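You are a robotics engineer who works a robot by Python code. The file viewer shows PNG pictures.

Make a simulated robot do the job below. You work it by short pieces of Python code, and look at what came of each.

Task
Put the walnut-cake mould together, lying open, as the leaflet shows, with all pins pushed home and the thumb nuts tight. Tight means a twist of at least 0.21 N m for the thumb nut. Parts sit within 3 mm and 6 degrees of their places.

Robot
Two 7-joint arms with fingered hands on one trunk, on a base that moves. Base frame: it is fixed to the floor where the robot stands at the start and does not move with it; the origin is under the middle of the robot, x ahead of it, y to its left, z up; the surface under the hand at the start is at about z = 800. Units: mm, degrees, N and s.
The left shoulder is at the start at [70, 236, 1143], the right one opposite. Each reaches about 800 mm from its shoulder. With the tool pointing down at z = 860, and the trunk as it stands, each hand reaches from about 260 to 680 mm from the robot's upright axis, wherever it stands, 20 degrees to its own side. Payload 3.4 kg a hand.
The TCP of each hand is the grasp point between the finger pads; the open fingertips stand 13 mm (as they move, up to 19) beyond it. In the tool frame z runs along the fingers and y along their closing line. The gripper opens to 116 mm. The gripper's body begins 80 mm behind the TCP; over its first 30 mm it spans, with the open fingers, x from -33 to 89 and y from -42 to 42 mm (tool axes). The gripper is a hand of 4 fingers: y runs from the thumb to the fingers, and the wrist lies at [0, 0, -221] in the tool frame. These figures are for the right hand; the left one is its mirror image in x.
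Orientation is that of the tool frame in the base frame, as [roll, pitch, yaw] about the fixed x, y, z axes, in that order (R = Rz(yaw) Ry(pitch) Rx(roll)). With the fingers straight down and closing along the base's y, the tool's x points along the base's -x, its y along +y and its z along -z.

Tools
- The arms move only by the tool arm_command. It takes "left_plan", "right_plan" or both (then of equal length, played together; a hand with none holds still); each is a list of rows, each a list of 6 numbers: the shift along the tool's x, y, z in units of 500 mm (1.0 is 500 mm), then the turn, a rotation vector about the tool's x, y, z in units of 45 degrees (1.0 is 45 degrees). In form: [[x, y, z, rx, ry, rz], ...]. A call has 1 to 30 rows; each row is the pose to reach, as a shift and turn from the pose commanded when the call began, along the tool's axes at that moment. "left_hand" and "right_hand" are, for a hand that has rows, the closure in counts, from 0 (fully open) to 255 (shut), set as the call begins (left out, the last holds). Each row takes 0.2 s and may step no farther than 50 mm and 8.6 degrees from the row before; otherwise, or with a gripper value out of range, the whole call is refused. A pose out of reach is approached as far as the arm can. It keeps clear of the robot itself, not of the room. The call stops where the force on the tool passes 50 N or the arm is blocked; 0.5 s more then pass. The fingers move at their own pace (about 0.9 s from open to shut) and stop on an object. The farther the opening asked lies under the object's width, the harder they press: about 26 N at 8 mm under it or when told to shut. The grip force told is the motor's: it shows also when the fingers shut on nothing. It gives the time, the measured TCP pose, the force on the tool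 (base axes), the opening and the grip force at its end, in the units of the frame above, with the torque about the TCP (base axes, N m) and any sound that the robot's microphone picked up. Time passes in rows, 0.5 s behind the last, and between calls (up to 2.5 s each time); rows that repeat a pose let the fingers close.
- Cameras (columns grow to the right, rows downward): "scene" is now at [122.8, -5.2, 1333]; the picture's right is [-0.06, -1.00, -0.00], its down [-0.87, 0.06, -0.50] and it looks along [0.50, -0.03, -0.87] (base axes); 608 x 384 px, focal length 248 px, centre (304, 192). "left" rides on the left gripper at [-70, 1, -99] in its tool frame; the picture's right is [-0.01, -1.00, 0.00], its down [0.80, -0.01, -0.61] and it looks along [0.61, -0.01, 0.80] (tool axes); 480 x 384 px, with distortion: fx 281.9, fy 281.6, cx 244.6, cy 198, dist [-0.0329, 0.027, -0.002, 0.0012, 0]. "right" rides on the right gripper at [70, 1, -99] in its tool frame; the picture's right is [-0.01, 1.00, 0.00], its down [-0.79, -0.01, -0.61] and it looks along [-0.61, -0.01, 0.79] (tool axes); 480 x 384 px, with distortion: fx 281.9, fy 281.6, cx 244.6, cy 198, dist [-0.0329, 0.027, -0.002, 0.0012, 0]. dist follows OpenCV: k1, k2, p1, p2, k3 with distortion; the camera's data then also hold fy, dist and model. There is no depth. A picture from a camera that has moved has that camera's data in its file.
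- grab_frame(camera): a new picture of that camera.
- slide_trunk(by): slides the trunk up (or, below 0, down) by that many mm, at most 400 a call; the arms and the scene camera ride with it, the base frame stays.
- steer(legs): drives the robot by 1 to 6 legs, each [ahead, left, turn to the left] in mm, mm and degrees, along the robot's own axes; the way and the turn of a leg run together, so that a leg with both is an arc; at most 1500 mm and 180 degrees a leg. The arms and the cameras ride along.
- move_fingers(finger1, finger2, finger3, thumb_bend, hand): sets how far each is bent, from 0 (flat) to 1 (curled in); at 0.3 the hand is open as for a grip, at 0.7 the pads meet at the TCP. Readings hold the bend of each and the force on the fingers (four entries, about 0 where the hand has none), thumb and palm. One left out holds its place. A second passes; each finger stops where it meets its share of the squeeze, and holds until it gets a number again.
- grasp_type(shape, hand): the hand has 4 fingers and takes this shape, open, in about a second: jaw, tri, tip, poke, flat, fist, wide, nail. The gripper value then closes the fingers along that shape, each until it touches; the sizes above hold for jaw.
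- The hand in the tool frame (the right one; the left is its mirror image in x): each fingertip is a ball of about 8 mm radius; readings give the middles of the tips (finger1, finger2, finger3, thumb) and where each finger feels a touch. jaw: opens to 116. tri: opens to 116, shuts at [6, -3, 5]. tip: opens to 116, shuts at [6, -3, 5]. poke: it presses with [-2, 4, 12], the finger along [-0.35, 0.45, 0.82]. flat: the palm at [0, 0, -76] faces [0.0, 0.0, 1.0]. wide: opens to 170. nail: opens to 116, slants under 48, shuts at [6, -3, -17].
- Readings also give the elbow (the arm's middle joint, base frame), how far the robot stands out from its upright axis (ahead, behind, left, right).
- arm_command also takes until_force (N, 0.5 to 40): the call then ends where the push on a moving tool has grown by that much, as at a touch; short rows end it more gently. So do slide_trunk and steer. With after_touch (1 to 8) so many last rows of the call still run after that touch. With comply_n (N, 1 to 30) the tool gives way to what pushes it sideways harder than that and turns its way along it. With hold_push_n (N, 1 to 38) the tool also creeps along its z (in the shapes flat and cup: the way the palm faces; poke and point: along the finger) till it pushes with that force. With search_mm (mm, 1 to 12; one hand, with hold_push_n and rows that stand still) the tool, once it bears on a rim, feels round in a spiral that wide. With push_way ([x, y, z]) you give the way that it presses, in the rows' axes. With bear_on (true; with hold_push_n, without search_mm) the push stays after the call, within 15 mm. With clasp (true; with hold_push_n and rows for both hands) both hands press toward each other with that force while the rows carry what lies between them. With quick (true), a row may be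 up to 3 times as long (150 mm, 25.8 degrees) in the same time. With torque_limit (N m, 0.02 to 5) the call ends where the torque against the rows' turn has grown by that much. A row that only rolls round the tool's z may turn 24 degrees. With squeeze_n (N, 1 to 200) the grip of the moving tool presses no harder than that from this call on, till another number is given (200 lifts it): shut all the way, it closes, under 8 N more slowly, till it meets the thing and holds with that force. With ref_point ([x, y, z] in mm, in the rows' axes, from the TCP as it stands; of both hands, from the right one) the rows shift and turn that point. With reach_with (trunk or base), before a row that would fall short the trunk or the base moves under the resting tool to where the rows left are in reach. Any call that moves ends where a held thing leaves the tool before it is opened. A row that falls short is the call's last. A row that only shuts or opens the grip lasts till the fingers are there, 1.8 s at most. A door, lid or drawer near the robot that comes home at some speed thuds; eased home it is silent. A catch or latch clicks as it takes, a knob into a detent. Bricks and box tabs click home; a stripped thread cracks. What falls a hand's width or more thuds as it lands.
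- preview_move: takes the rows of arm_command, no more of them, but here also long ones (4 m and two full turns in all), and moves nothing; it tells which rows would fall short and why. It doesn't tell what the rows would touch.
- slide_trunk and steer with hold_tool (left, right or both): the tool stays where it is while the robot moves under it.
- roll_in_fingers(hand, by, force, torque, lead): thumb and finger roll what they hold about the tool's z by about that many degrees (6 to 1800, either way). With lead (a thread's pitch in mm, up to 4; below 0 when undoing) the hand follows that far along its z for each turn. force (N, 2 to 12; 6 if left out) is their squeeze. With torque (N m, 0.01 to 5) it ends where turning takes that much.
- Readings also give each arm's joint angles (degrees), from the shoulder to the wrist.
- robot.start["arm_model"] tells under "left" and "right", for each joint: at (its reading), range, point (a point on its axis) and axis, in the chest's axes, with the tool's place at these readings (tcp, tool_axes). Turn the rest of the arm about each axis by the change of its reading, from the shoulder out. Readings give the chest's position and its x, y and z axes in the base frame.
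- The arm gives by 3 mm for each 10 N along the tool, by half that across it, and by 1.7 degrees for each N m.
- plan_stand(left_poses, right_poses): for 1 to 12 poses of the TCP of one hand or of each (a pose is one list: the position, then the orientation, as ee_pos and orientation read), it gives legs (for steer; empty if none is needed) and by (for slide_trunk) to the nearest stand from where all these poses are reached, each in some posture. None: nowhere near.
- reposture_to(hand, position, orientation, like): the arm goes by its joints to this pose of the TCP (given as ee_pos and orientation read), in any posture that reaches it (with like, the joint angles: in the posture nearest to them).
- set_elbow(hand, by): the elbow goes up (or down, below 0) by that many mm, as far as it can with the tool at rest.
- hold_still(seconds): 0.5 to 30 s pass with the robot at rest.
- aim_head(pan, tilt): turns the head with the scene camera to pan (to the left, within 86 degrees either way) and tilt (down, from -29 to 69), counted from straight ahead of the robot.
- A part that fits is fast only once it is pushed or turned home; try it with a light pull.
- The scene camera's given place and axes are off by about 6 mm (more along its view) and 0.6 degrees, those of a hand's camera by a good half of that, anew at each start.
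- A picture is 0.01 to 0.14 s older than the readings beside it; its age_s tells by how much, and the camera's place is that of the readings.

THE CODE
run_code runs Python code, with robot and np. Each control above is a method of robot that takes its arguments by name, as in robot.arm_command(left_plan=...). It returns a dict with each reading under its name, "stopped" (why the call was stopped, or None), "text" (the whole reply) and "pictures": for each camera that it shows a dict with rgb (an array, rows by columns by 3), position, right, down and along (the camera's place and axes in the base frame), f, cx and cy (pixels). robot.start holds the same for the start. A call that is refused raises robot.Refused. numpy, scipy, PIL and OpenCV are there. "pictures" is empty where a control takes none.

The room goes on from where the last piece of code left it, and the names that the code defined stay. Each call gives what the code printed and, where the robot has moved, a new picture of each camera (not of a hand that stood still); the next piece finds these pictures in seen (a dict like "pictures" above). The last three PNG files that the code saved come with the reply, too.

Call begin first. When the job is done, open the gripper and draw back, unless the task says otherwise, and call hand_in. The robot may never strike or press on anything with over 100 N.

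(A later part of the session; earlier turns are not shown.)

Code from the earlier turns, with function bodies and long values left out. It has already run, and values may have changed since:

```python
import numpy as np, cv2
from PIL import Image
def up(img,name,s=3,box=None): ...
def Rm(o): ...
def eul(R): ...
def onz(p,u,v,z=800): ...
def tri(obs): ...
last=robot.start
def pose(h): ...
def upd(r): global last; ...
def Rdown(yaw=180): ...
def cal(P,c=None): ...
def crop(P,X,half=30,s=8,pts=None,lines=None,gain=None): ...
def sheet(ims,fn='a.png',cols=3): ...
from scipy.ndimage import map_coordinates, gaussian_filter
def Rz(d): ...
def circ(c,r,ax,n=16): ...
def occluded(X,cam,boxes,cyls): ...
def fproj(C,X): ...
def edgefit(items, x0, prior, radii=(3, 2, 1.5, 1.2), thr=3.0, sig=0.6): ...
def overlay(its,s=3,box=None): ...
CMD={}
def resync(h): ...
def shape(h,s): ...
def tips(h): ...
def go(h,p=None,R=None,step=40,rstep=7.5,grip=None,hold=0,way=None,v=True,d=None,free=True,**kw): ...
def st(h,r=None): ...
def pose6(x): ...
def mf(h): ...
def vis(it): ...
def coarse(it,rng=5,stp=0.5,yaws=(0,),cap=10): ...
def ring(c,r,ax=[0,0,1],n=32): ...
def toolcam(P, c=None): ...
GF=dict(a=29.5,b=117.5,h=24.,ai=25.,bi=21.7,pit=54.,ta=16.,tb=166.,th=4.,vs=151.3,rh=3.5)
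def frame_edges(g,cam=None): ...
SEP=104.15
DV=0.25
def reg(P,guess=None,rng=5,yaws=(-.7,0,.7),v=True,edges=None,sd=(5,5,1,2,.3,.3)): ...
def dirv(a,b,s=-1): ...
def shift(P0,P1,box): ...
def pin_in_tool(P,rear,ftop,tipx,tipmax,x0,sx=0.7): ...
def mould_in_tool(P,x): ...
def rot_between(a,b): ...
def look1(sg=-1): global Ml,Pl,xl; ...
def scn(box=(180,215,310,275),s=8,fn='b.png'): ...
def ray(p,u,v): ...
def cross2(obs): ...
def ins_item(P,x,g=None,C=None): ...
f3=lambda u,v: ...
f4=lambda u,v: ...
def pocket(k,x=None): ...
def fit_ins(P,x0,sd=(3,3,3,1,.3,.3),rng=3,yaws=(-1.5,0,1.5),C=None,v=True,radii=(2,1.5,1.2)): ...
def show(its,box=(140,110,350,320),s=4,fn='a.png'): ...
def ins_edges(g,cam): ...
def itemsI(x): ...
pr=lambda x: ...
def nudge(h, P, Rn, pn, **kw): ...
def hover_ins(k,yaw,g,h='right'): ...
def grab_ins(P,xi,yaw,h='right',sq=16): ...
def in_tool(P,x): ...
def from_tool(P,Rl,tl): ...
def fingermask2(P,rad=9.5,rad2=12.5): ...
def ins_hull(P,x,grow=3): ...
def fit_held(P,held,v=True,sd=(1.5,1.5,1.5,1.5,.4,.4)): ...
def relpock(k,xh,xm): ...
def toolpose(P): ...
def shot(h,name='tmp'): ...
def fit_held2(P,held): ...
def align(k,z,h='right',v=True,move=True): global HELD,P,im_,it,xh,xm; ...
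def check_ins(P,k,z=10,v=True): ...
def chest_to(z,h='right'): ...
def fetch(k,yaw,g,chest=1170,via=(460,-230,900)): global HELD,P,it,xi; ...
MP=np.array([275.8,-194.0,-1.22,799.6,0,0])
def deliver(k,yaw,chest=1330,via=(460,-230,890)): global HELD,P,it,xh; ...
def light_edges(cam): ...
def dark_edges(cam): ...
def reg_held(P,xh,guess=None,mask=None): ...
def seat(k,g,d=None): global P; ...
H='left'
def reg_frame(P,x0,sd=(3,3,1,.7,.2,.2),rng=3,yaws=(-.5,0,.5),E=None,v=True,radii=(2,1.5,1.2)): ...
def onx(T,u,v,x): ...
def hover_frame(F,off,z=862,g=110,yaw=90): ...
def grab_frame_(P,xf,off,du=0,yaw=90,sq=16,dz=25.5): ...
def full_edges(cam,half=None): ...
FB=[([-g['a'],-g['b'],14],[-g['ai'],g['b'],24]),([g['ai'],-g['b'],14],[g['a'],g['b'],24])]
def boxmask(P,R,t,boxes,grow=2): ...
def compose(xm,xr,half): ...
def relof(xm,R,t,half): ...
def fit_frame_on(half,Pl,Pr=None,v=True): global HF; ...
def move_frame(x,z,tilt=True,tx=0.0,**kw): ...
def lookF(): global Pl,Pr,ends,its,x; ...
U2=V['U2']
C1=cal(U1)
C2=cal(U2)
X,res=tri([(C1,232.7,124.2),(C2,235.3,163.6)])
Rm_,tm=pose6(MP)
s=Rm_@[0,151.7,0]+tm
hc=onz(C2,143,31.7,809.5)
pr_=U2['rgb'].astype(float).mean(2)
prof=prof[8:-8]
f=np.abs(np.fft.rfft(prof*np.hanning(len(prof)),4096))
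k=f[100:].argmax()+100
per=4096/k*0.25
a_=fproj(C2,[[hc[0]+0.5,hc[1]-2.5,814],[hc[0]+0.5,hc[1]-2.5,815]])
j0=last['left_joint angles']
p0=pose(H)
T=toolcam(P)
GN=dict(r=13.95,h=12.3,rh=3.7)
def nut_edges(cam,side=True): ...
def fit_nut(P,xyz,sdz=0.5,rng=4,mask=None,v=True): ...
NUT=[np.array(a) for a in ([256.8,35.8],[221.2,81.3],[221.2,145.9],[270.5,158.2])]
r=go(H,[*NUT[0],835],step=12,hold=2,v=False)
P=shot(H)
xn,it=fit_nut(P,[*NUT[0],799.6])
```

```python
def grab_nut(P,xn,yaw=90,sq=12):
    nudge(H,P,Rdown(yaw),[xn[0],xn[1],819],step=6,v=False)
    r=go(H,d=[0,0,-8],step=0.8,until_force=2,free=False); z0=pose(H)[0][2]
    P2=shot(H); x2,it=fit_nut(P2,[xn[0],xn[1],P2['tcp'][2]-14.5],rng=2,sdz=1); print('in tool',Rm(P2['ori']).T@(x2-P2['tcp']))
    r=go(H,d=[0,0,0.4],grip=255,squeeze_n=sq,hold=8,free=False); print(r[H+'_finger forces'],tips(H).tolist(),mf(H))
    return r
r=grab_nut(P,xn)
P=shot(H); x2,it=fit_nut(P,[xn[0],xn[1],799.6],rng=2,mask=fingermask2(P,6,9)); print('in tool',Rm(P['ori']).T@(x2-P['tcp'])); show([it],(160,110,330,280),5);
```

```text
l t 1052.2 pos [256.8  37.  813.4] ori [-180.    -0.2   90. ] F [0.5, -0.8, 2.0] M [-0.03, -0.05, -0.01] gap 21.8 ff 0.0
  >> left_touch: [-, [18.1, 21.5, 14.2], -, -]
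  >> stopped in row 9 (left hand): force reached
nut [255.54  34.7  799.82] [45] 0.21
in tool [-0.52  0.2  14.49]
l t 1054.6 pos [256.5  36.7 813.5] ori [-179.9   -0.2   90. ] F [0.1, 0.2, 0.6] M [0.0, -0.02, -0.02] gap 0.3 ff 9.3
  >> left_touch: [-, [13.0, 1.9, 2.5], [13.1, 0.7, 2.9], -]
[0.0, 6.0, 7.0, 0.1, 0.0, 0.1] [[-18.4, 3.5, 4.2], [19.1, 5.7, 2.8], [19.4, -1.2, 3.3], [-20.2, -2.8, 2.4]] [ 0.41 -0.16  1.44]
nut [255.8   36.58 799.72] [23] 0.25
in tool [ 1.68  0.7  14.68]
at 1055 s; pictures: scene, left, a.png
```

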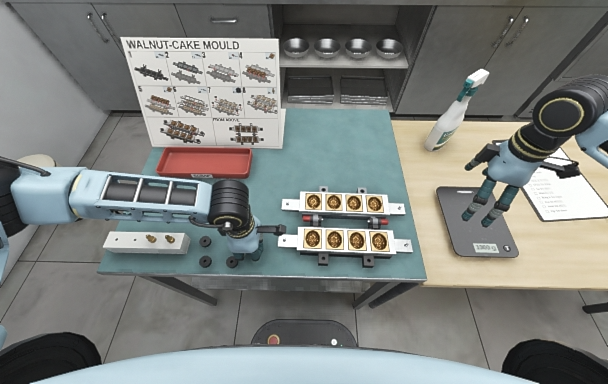

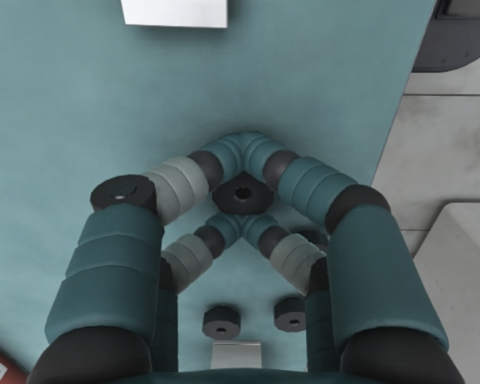

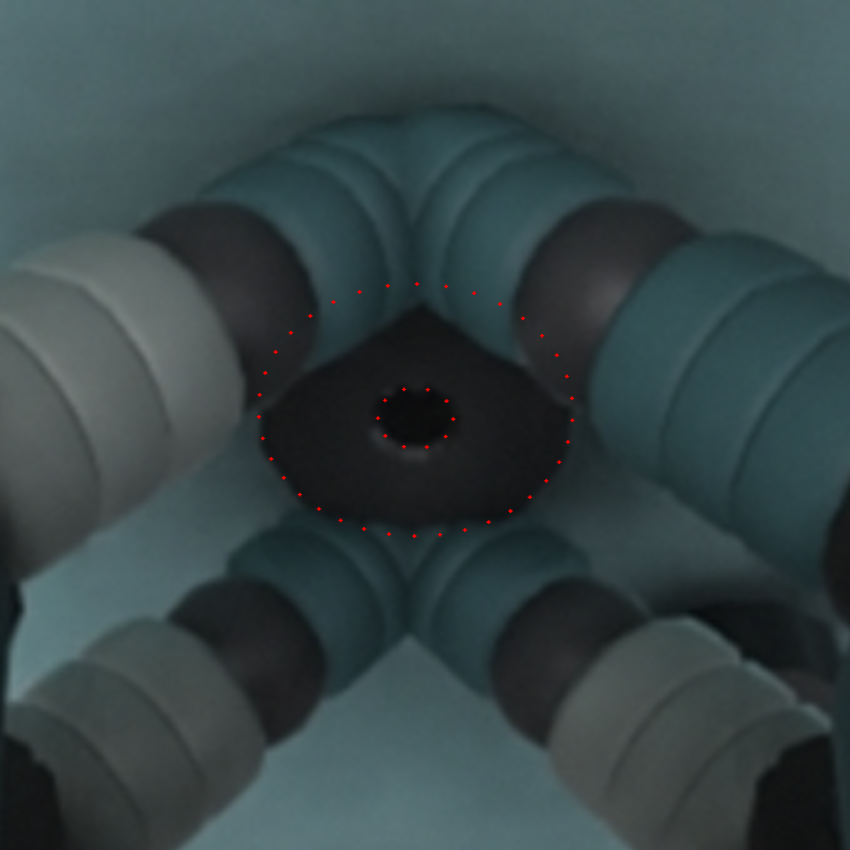

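```python
a=crop(P,[243,190],50,7,gain=0.5)
r=go(H,d=[0,0,5],step=2,hold=3,free=False); print(r[H+'_finger forces'],tips(H).tolist())
P=shot(H); sheet([a,crop(P,[243,190],50,7,gain=0.5)],cols=2)
```

```text
l t 1056.6 pos [256.4  36.6 818.6] ori [-179.9   -0.2   90. ] F [0.3, 0.0, -0.4] M [0.01, 0.01, -0.02] gap 0.3 ff 11.5
  >> left_touch: [-, [13.1, 1.8, 3.3], [13.2, -0.3, 4.4], -]
[0.1, 5.9, 7.1, 0.0, 0.0, 0.0] [[-18.4, 3.5, 4.2], [19.0, 4.2, 3.2], [19.7, -1.4, 3.6], [-20.2, -2.8, 2.4]]
at 1057 s; pictures: scene, left, a.png
```

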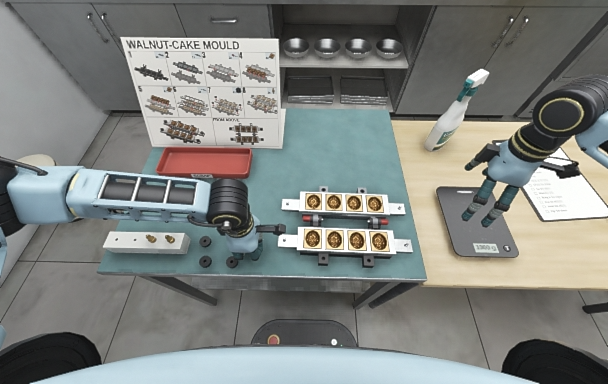

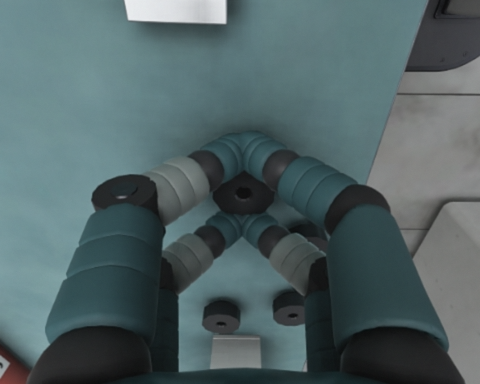

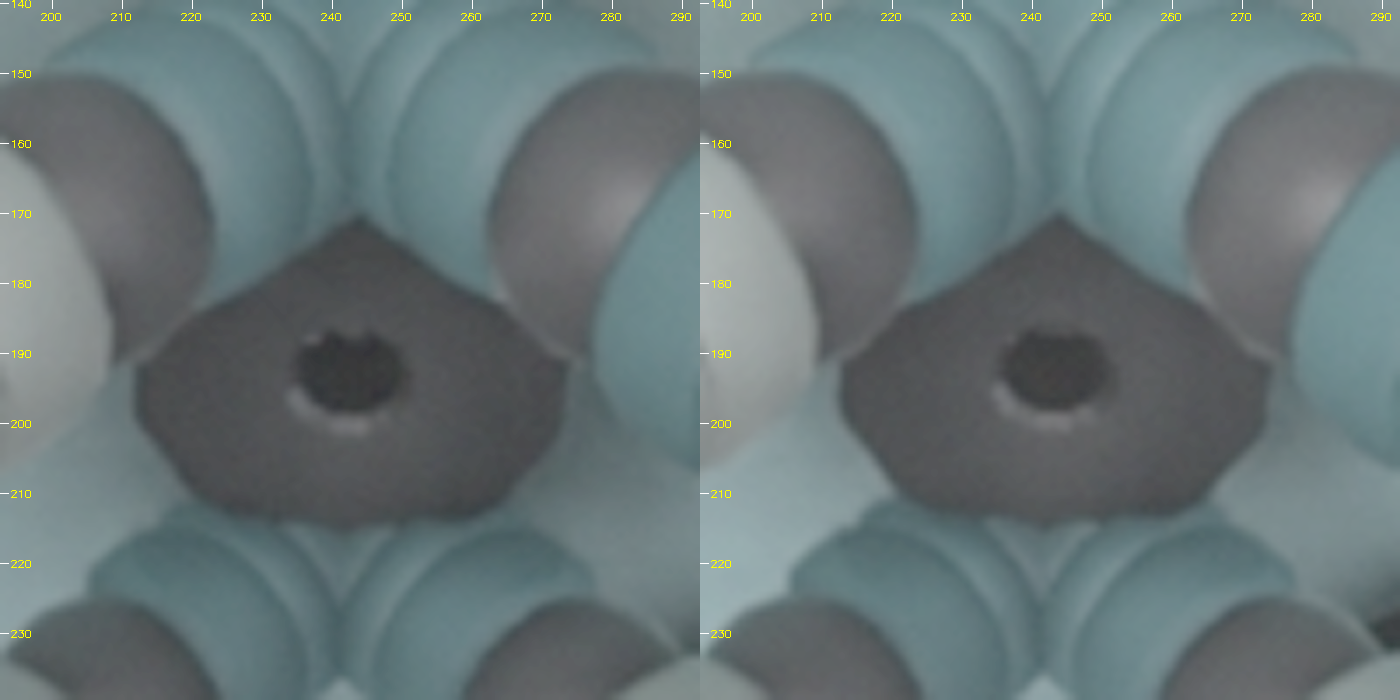

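```python
FREL={0:np.array([-0.11,0.45,0.02,6.55,0,0]),1:np.array([-0.4,0.45,-0.18,6.55,0,0])}
def asm_edges(cam):
    E,b,c=full_edges(cam); E=E[E[:,2]>7] if False else E; Es=[E]; b=list(b); EF=frame_edges(GF)[0]
    for h_,xr in FREL.items():
        R,t=compose(np.zeros(6),xr,h_); Es.append(np.c_[EF[:,:3]@R.T+t,EF[:,3:]@R.T])
        b+=[(np.array(l)+t,np.array(h)+t) for l,h in FB]
    return np.vstack(Es),b,c
NUTS_ON=[]
def stud(k): return np.array([(k//2)*SEP,(1 if k%2==0 else -1)*151.7+(k//2)*DV,22.0])+STOFF[k]
STOFF={k:np.zeros(3) for k in range(4)}
def reg_asm(P,v=True,extra=None,rng=3,held=True):
    Q=dict(P); m=P['mask'].copy()
    if held: cv2.circle(m,(243,188),42,1,-1)
    R,t=pose6(MP)
    for k in NUTS_ON: m|=boxmask(P,R,t,[(stud(k)*[1,1,0]+[-14,-14,9],stud(k)*[1,1,0]+[14,14,23])],3)
    if extra is not None: m|=extra
    Q['mask']=m; return reg(Q,MP,rng=rng,yaws=(0,),edges=asm_edges,v=v)
r=go(H,d=[0,0,50],step=8,v=False)
Rm_,tm=pose6(MP); s0=Rm_@stud(0)+tm
r=go(H,[s0[0],s0[1]+28,858],step=12,hold=2); print(r[H+'_finger forces'])
P=shot(H,'S0a'); xm,M,im_=reg_asm(P)
sheet([overlay([im_],2,(60,0,420,360)),crop(M,stud(0),30,12,lines=[ring(stud(0),2.1,[0,0,1]),ring(stud(0)-[0,0,12.4],3,[0,0,1])])],cols=2)
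```

```text
l t 1060.6 pos [278.9 -17.2 856.7] ori [179.7   0.3  90. ] F [0.6, -0.6, -1.2] M [-0.01, 0.0, 0.05] gap 0.3 ff 8.5
  >> left_touch: [[-13.5, 3.4, 4.4], -, -, [-13.3, 1.0, 3.3]]
[4.9, 0.0, 0.0, 0.1, 5.6, 0.1]
code40:10: RuntimeWarning: invalid value encountered in cast
  if mk is not None: ok&=mk[np.clip(uv[:,1].astype(int),0,H-1),np.clip(uv[:,0].astype(int),0,W-1)]==0
code20:77: RuntimeWarning: invalid value encountered in cast
  if mk is not None: ok&=mk[np.clip(uv[:,1].astype(int),0,H-1),np.clip(uv[:,0].astype(int),0,W-1)]==0
reg [ 275.47 -194.13   -1.18  800.73    0.14   -0.12] [63] 0.16
at 1061 s; pictures: scene, left, a.png
```

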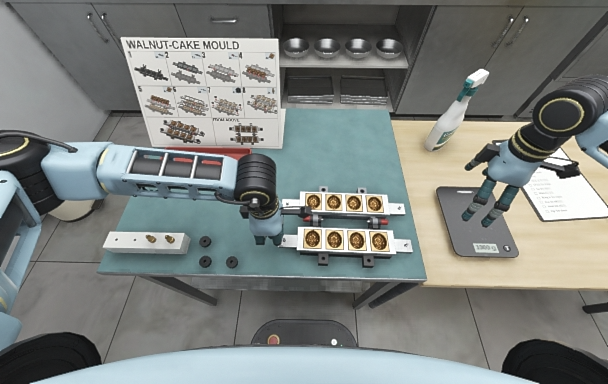

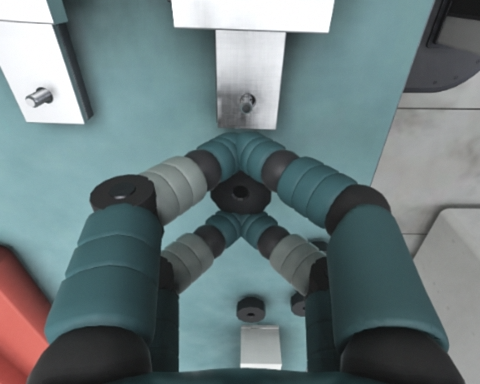

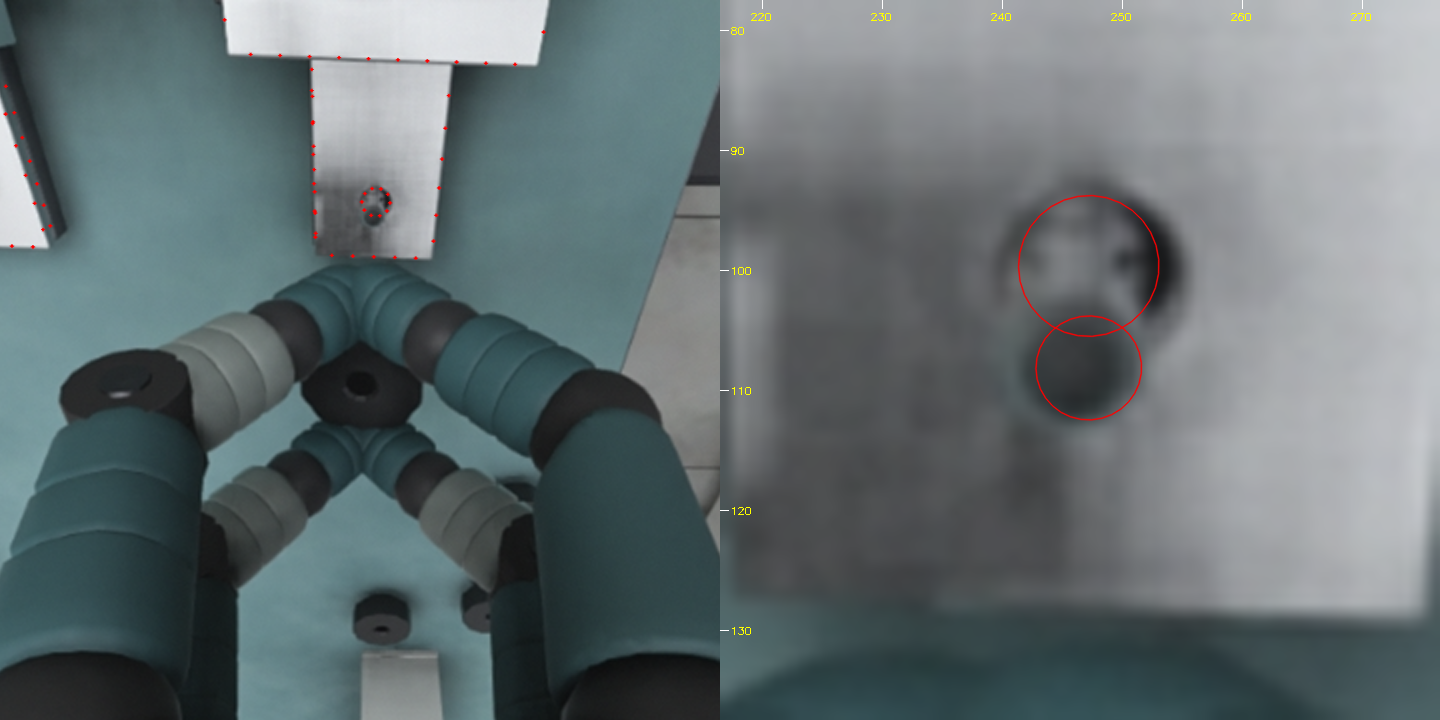

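```python
STOFF[0]=np.array([0.5,-0.1,0])
def yawnow(h=None):
    R=CMD[h or H][1]; return np.degrees(np.arctan2(R[1,0],R[0,0]))
def j7(h=None): return last[(h or H)+'_joint angles'][6]
a=crop(P,[243,190],45,6,gain=0.5)
r=go(H,[s0[0],s0[1],850],step=10,v=False); print(j7())
rot=160-j7(); print('rot',rot)
for i in range(2): r=go(H,R=Rz(rot/2)@CMD[H][1],rstep=8,free=False,v=False)
st(H); print(j7(),yawnow())
r=go('right',[370,-260,930],Rm([180,15,280]),step=30,v=False)
r=go('right',[337,-143,882],Rm([180,30,300]),step=20,hold=2); print(last['right_joint angles'])
Pl=shot(H,'S0b'); Pr=shot('right','S0r')
sheet([a,crop(Pl,[243,190],45,6,gain=0.5),crop(Pr,s0+[0,0,10],45,6,gain=0.6)],cols=3)
```

```text
-92.2
rot 252.2
l t 1069.2 pos [278.7 -41.6 850.7] ori [180.    0.1 -18. ] F [-0.1, -0.5, -0.8] M [0.02, 0.02, 0.01] gap 0.3 ff 12.4
146.9 -17.819247063307607
r t 1073.0 pos [ 334.8 -141.   882.9] ori [-179.9   29.9  -59.6] F [0.1, 0.3, 0.0] M [0.02, 0.02, 0.0] gap 115.7 ff 0.1
[41.6, 32.0, -54.0, 97.4, 79.1, -87.9, -158.9]
at 1073 s; pictures: scene, right, left, a.png
```

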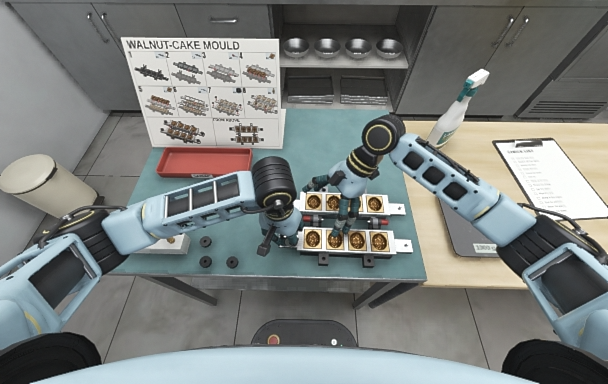

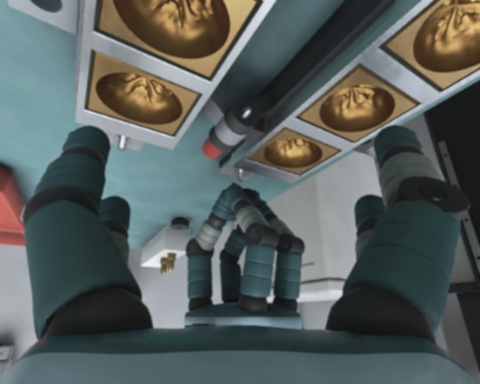

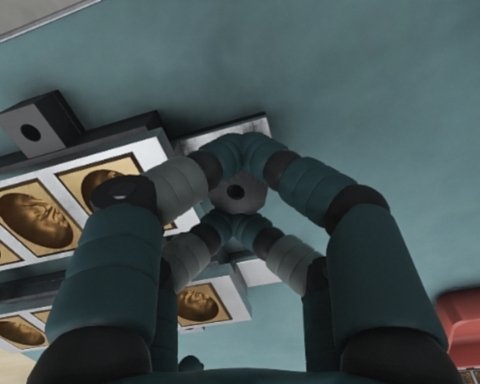

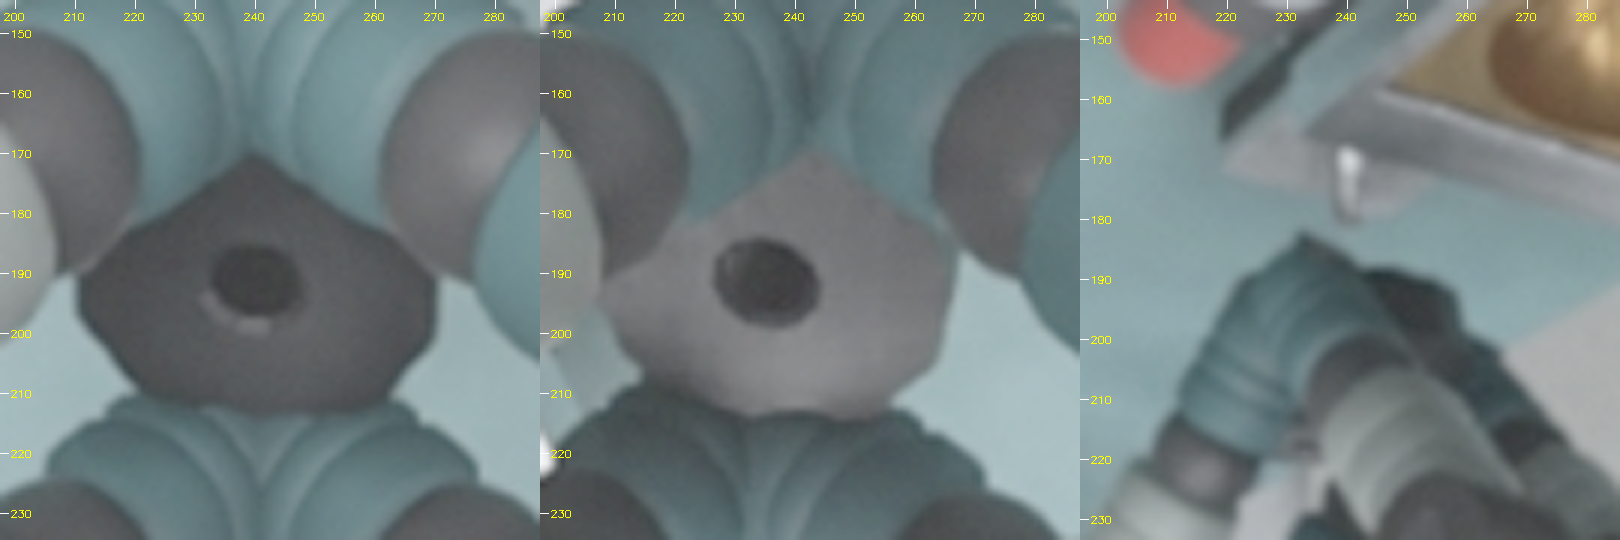

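```python
r=go(H,[300,35,850],step=8,v=False)
P=shot(H); a=crop(P,[243,190],45,6,gain=0.5)
r=go(H,d=[0,0,-30],step=3,until_force=2,v=False)
r=go(H,d=[0,0,-9],step=0.8,until_force=1.5,free=False)
P=shot(H); b=crop(P,[243,190],45,6,gain=0.5)
r=go(H,d=[0,0,0.5],grip=200,hold=6,free=False,v=False)
P=shot(H); c=crop(P,[243,190],45,6,gain=0.5); sheet([a,b,c])
```

```text
l t 1080.8 pos [298.4  35.1 815.3] ori [179.9   0.1 -18. ] F [0.4, 0.2, -0.6] M [-0.01, -0.03, 0.0] gap 0.3 ff 11.6
  >> stopped in row 9 (left hand): force reached
at 1083 s; pictures: scene, left, a.png
```

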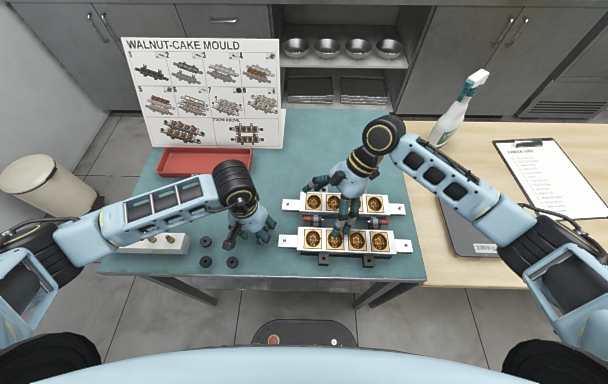

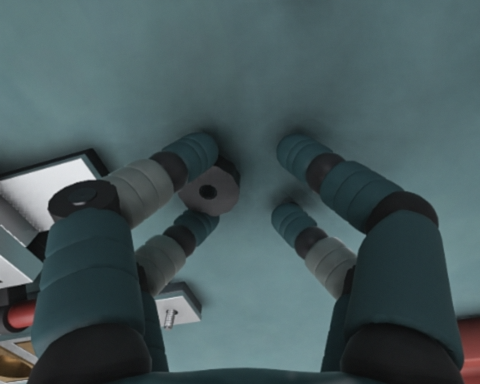

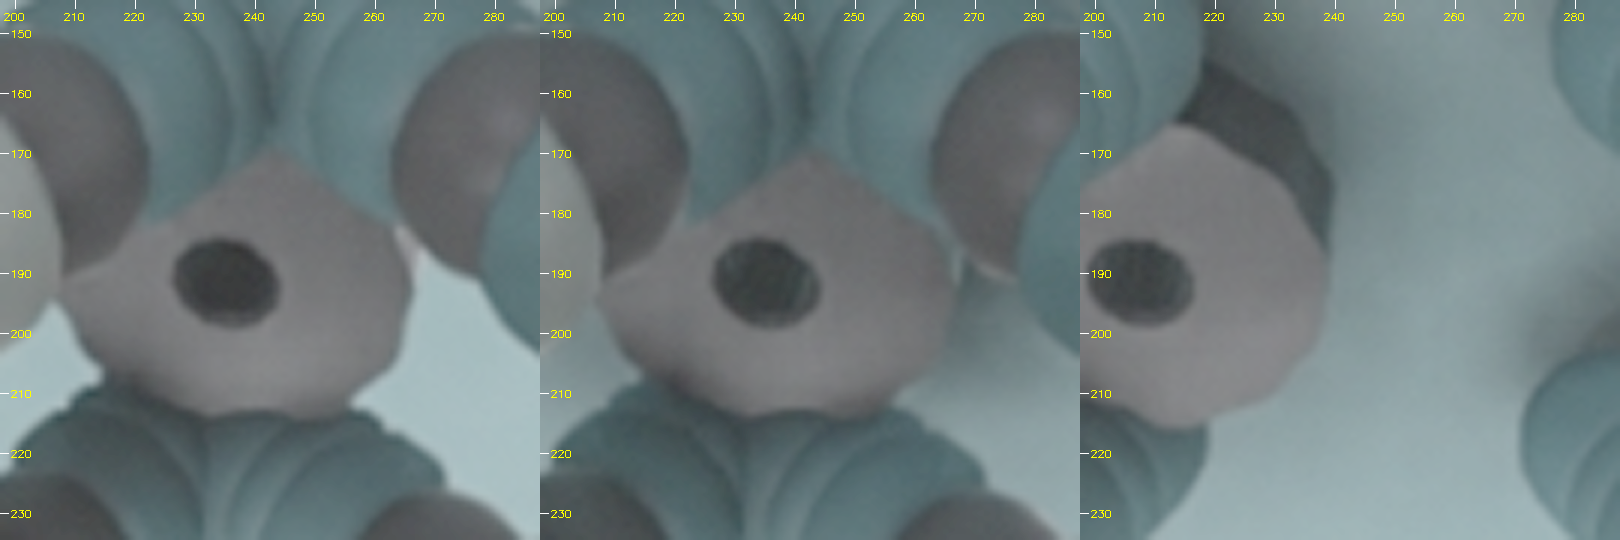

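```python
print(last['left_bend'],last.get('left_touch'),last['left_finger forces'])
r=upd(robot.move_fingers(finger2=0.45,hand='left')); print(r['left_bend'],r['left_finger forces'],r.get('left_touch'),r['left_fingertips'])
P=shot(H); Image.fromarray(crop(P,[220,190],80,5,gain=0.6)).save('a.png')
```

```text
[0.62, 0.61, 0.61, 0.62] [[-14.2, 18.2, 3.8], [13.4, 18.0, 4.5], None, None] [2.7, 2.6, 0.0, 0.1, 0.0, 0.0]
[0.63, 0.47, 0.61, 0.62] [0.3, 0.0, 0.0, 0.0, 0.0, 0.0] None [[-18.9, 19.2, 4.1], [19.0, 42.0, 6.3], [18.6, -21.0, 5.4], [-17.4, -20.2, 4.1]]
at 1084 s; pictures: scene, a.png
```

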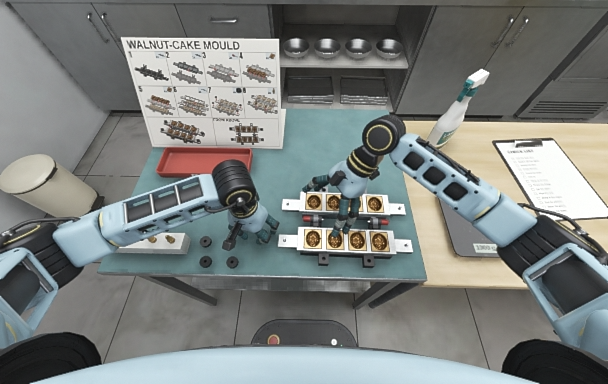

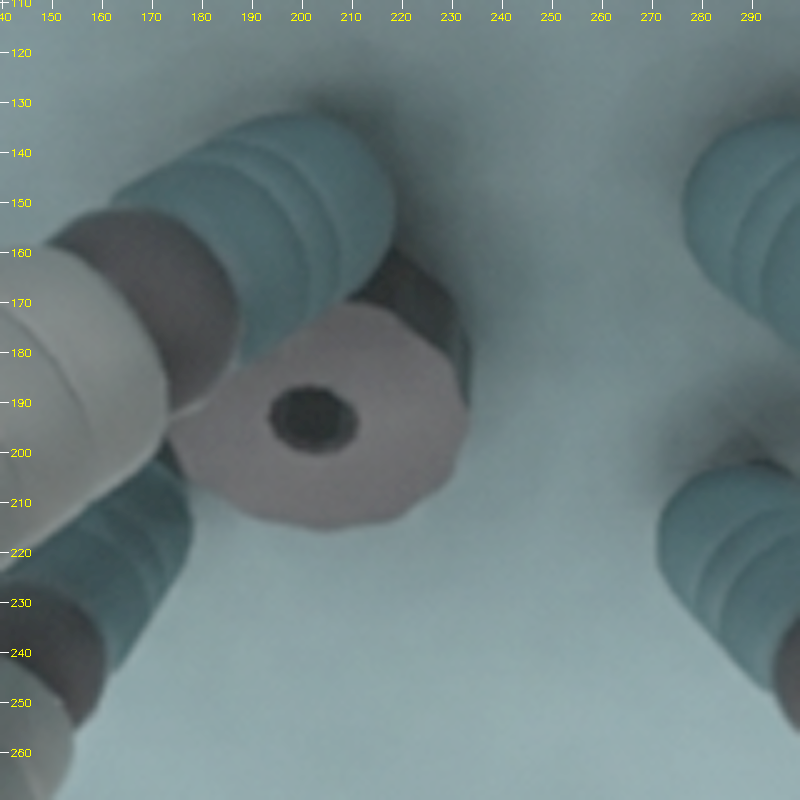

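```python
P=shot(H); xn,it=fit_nut(P,P['tcp']+Rm(P['ori'])@[0,18,15.5],rng=4,mask=fingermask2(P,7,10))
Rt=CMD[H][1]
r=go(H,d=Rt@[-3,0,0],step=2,free=False,v=False)
r=go(H,d=[0,0,40],step=8,v=False)
r=go('right',[370,-280,940],Rm([180,10,280]),step=30,v=False)
r=go(H,d=[0,0,0],grip=165,hold=3,v=False); print(r['left_finger_gap'],j7())
for i in range(2): r=go(H,R=Rz(-252/2)@CMD[H][1],rstep=8,free=False,v=False)
NP=np.array([-19,0,0.])
NUT[0]=xn[:2]
def hover_nut(k,yaw=90,g=165):
    R=Rdown(yaw); c=np.r_[NUT[k],0]-R@NP
    if np.linalg.norm(CMD[H][0][:2]-c[:2])>40: go(H,[c[0],c[1],max(870,CMD[H][0][2])],R,step=30,grip=g,v=False)
    go(H,[c[0],c[1],838],R,step=12,hold=2,grip=g,v=False)
    P=shot(H); xn,it=fit_nut(P,[*NUT[k],799.6]); return P,xn,it
P,xn,it=hover_nut(0); show([it],(160,50,330,220),5); print(j7(),yawnow())
```

```text
nut [294.3   16.14 799.28] [32] 0.25
40.1 138.3
nut [292.3   17.24 799.6 ] [43] 0.32
-104.4 90.07499988576838
at 1098 s; pictures: scene, right, left, a.png
```

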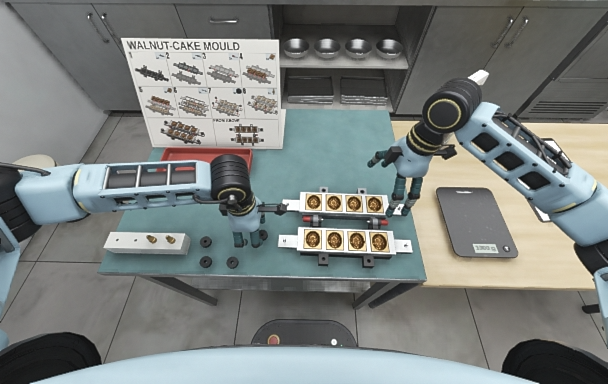

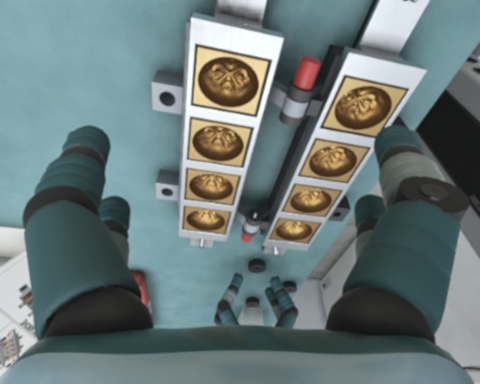

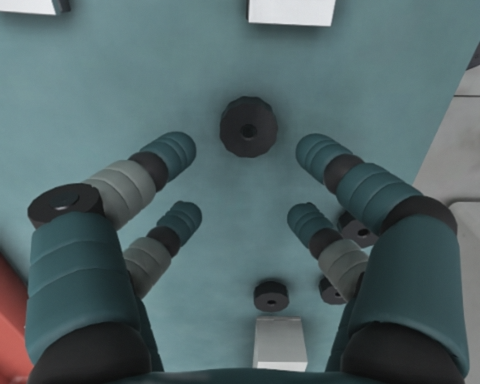

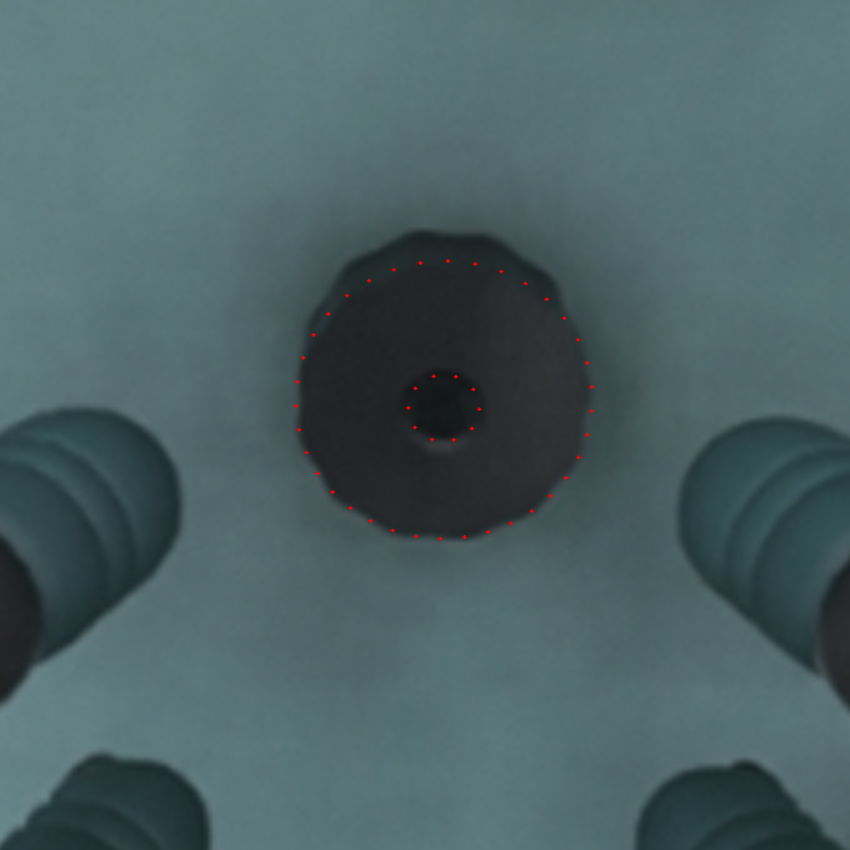

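```python
def nut_in_tool(P,guess=(-19,0,14.8),sdz=0.6,v=True,rng=2):
    R=Rm(P['ori']); x,it=fit_nut(P,P['tcp']+R@np.array(guess,float),rng=rng,sdz=sdz,mask=fingermask2(P,6,9),v=False); q=R.T@(x-P['tcp'])
    if v: print('nut in tool',q)
    return q,it
def grab_nut(P,xn,yaw=90,sq=7):
    R=Rdown(yaw); c=np.r_[xn[:2],0]-R@NP
    nudge(H,P,R,[c[0],c[1],819],step=6,v=False)
    r=go(H,d=[0,0,-8],step=0.8,until_force=1.8,free=False)
    P2=shot(H); q,it=nut_in_tool(P2,rng=3)
    e=R@((q-NP)*[1,1,0]); 
    r=go(H,d=(e*0.7 if np.linalg.norm(e)>1 else 0*e)+[0,0,0.5],grip=255,squeeze_n=sq,hold=9,free=False); print(r[H+'_finger forces'],tips(H).tolist(),mf(H))
    return r
r=grab_nut(P,xn)
P=shot(H); q,it=nut_in_tool(P); a=show([it],(180,90,310,220),5,None)
r=go(H,d=[0,0,12],step=4,hold=2,free=False)
P=shot(H); q,it=nut_in_tool(P,q); sheet([a,show([it],(180,90,310,220),5,None)],cols=2)
```

```text
l t 1101.7 pos [293.   36.4 813.9] ori [179.9   0.1  89.8] F [-0.5, 0.2, 1.6] M [0.03, -0.04, -0.01] gap 40.5 ff 0.1
  >> left_touch: [-, [19.6, 31.5, 13.3], [20.0, -31.3, 13.4], -]
  >> stopped in row 10 (left hand): force reached
nut in tool [-18.47   0.37  14.63]
l t 1104.5 pos [292.5  36.8 814.4] ori [180.    0.2  89.8] F [-0.6, 0.2, -0.1] M [0.0, -0.02, 0.02] gap 15.0 ff 7.1
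  >> left_touch: [[-18.3, 12.7, 4.1], -, -, [-18.9, -12.8, 4.1]]
[6.0, 0.0, 0.0, 0.0, 5.9, 0.0] [[-19.0, 18.9, 3.9], [19.2, 5.6, 3.7], [18.7, -6.1, 4.5], [-18.2, -19.6, 4.1]] [0.03 0.06 0.01]
nut in tool [-18.69  -0.34  14.73]
l t 1105.5 pos [292.6  37.1 827.1] ori [180.    0.2  89.8] F [0.0, 0.1, 0.6] M [0.02, 0.0, -0.01] gap 15.0 ff 6.6
  >> left_touch: [[-17.9, 13.4, 3.8], -, -, [-19.0, -13.0, 4.2]]
nut in tool [-18.82  -0.49  14.67]
at 1106 s; pictures: scene, left, a.png
```

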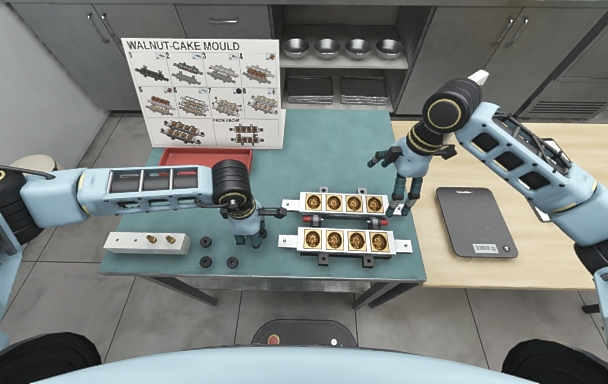

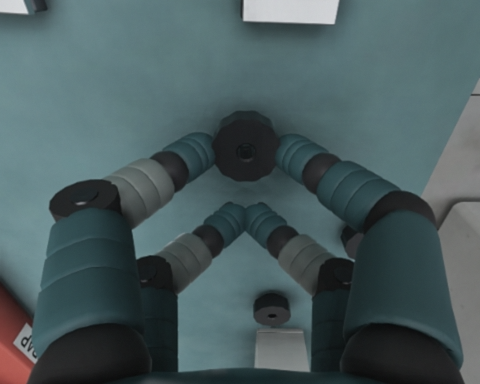

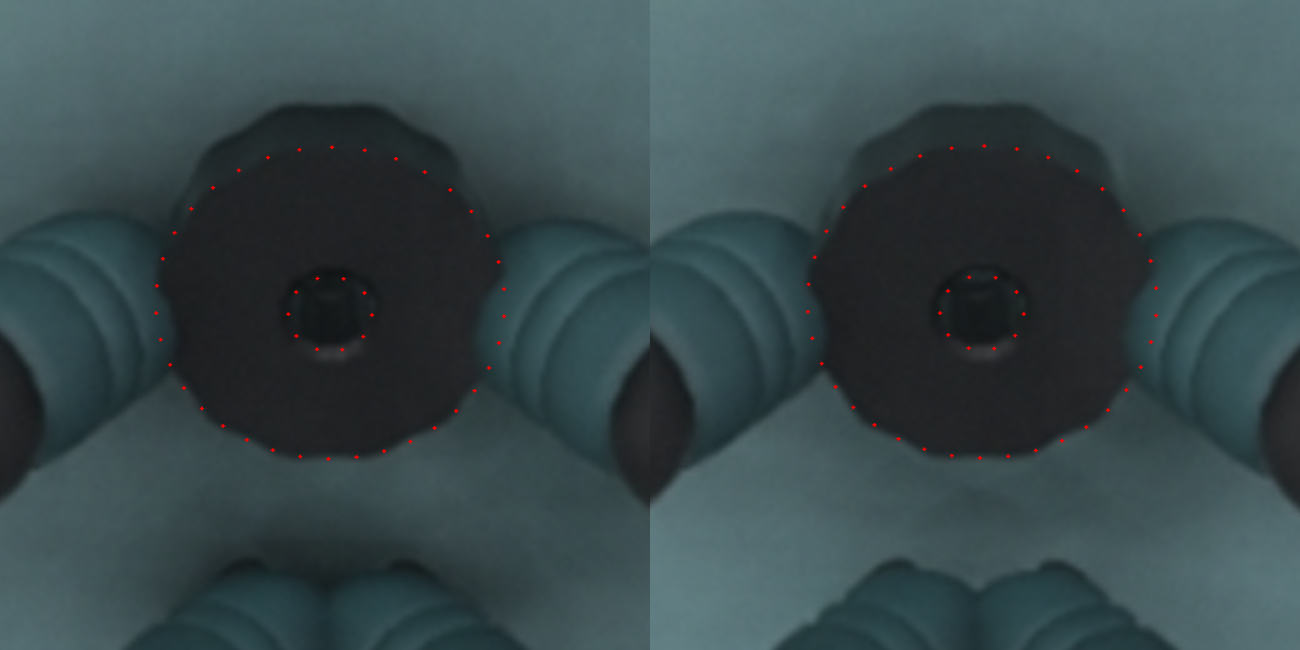

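```python
import warnings; warnings.filterwarnings('ignore')
NQ=q.copy()
def reg_asm(P,v=True,extra=None,rng=3,held=True):
    Q=dict(P); m=P['mask'].copy()
    if held: cv2.circle(m,(245,146),42,1,-1)
    R,t=pose6(MP)
    for k in NUTS_ON: m|=boxmask(P,R,t,[(stud(k)*[1,1,0]+[-14,-14,9],stud(k)*[1,1,0]+[14,14,23])],3)
    if extra is not None: m|=extra
    Q['mask']=m; return reg(Q,MP,rng=rng,yaws=(0,),edges=asm_edges,v=v)
def nut_rel(k,P=None,q=None,fn='a.png'):
    global NQ,Pn,xm,M
    Pn=P=shot(H) if P is None else P
    NQ,it=nut_in_tool(P,NQ,sdz=0.4,v=False,rng=1.5); xm,M,im_=reg_asm(P,v=False); R,t=pose6(xm)
    d=R.T@(P['tcp']+Rm(P['ori'])@NQ-t)-stud(k); print('nut',NQ,'rel to stud top',d,'mould',xm[:4],int(vis(im_).sum()))
    if fn: Image.fromarray(overlay([it,im_],3,(0,0,480,300))).save(fn)
    return d
K=0; Y0=203
r=go(H,d=[0,0,30],step=8,v=False)
R=Rdown(Y0); Rm_,tm=pose6(MP); s0=Rm_@stud(K)+tm
c=s0-R@NQ
r=go(H,[c[0],c[1],857],R,step=8,rstep=6,v=False)
r=go(H,[c[0],c[1],c[2]+4],step=4,hold=2,until_force=2); print(j7())
r=go('right',[337,-143,882],Rm([180,30,300]),step=20,hold=2,v=False)
d=nut_rel(K)
Pr=shot('right'); Image.fromarray(crop(Pr,s0,40,10,gain=0.6)).save('b.png')
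```

```text
l t 1113.3 pos [261.8 -49.1 840.8] ori [ 180.    -0.1 -157. ] F [0.5, -1.0, -1.1] M [0.0, 0.02, -0.03] gap 15.8 ff 7.2
  >> left_touch: [[-17.8, 13.8, 4.3], -, -, [-19.1, -12.6, 3.8]]
15.8
nut [-18.66  -0.09  14.67] rel to stud top [0.46 1.14 2.64] mould [ 274.07 -195.98   -1.33  801.33] 82
at 1115 s; pictures: scene, right, left, a.png, b.png
```

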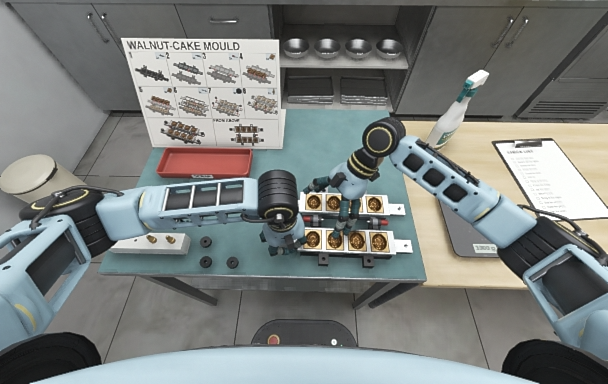

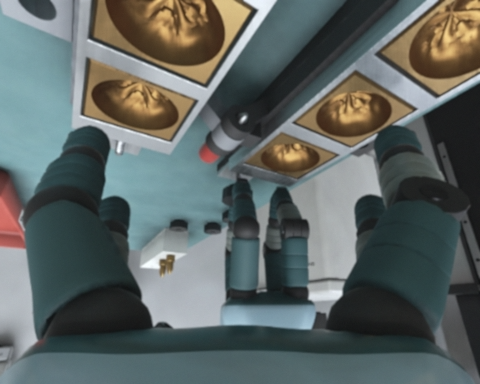

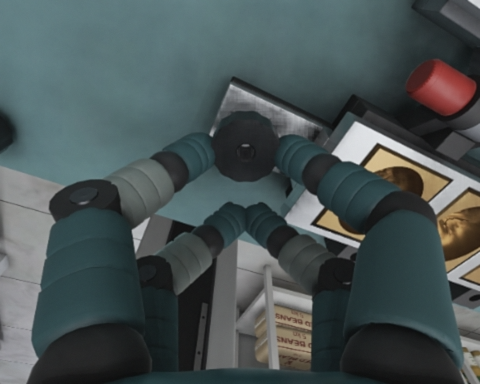

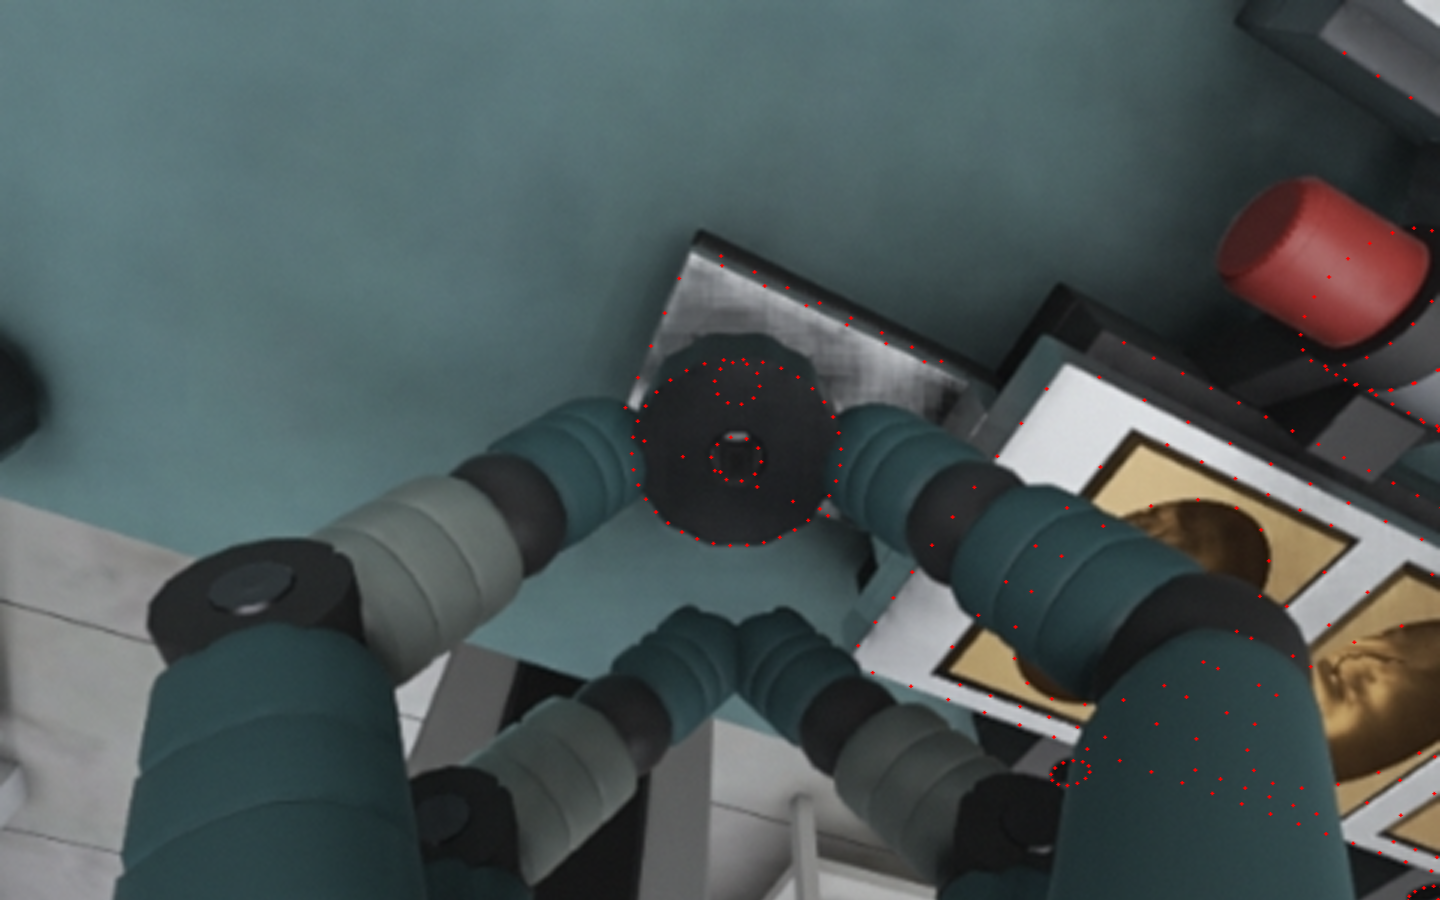

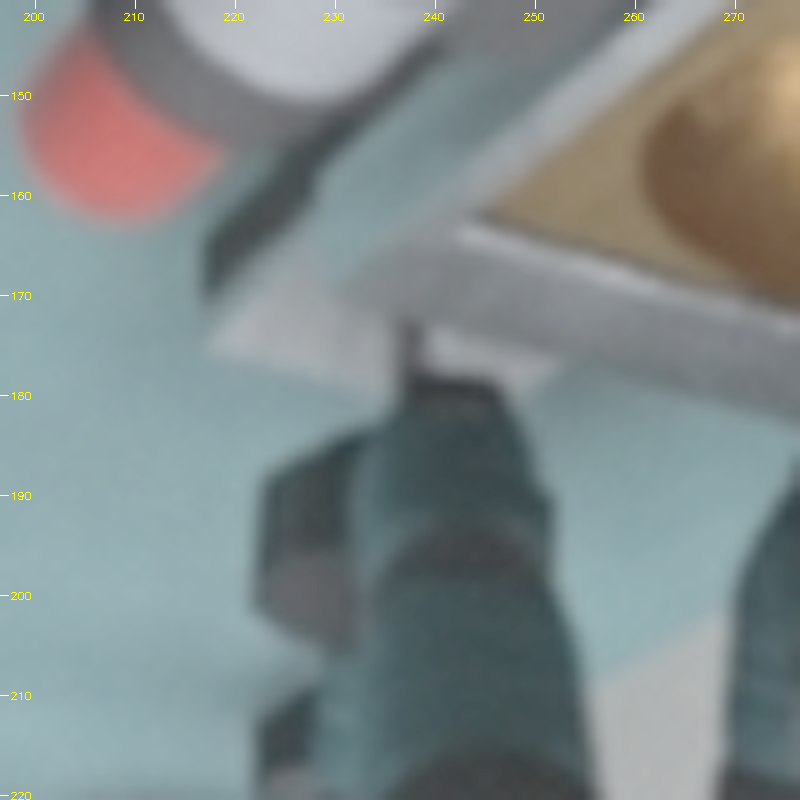

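```python
C=cal(Pn); R_,t_=pose6(xm); cam=R_.T@(C['position']-t_); E,b,c=asm_edges(cam); print(cam,len(E),np.isnan(E).any(1).sum())
oc=occluded(E[:,:3],cam,b,c); top=E[:,2]>30; print(top.sum(),(top&oc).sum())
for lo,hi in b[-22:]: print(np.round(lo,1),np.round(hi,1))
print(GF)
```

```text
[ 50.92 175.64 137.26] 1480 0
664 0
[ -29.7 -117.1   20.6] [-25.8 118.   30.6]
[  25.6 -117.1   20.6] [ 29.5 118.   30.6]
[-29.7 -58.3  20.6] [ 29.5 -48.7  30.6]
[-29.7  -4.4  20.6] [29.5  5.2 30.6]
[-29.7  49.6  20.6] [29.5 59.2 30.6]
[ -29.7 -117.1   20.6] [  29.5 -102.6   30.6]
[ -15.9 -117.1    6.6] [  15.7 -110.6   30.6]
[ -15.9 -166.1    6.6] [  15.7 -110.6    9.7]
[-29.7 103.4  20.6] [ 29.5 118.   30.6]
[-15.9 111.4   6.6] [ 15.7 118.   30.6]
[-15.9 111.4   6.6] [ 15.7 167.    9.7]
[  74.1 -116.8   20.6] [ 78.1 118.2  30.6]
[ 129.4 -116.8   20.6] [133.4 118.2  30.6]
[ 74.1 -58.   20.6] [133.4 -48.4  30.6]
[74.1 -4.1 20.6] [133.4   5.5  30.6]
[74.1 49.8 20.6] [133.4  59.4  30.6]
[  74.1 -116.8   20.6] [ 133.4 -102.3   30.6]
[  88.  -116.8    6.6] [ 119.5 -110.3   30.6]
[  88.  -165.8    6.6] [ 119.5 -110.3    9.7]
[ 74.1 103.7  20.6] [133.4 118.2  30.6]
[ 88.  111.7   6.6] [119.5 118.2  30.6]
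[ 88.  111.7   6.6] [119.5 167.2   9.7]
{'a': np.float64(29.615994083295075), 'b': np.float64(117.54105538424511), 'h': 24.0, 'ai': np.float64(25.670011105256936), 'bi': np.float64(22.207888568974024), 'pit': np.float64(53.91166824836789), 'ta': np.float64(15.792099587052517), 'tb': np.float64(166.5189496176956), 'th': np.float64(3.101771939558965), 'vs': np.float64(151.7068563353467), 'rh': np.float64(3.6154668689532476)}
at 1115 s; pictures: none, as the robot has not moved
```

```python
print(fproj(C,np.array([[29.5,118,30.55],[-29.7,118,30.55]])@R_.T+t_))
uv=fproj(C,E[top,:3]@R_.T+t_); print(np.isnan(uv).any(1).sum(),((uv>0)&(uv<[480,300])).all(1).sum())
Image.fromarray(overlay([(Pn,C,E,R_,t_,b,c)],3,(0,0,480,300))).save('a.png')
```

```text
[[355.24 119.77]
 [281.36 220.37]]
0 142
at 1115 s; pictures: a.png
```

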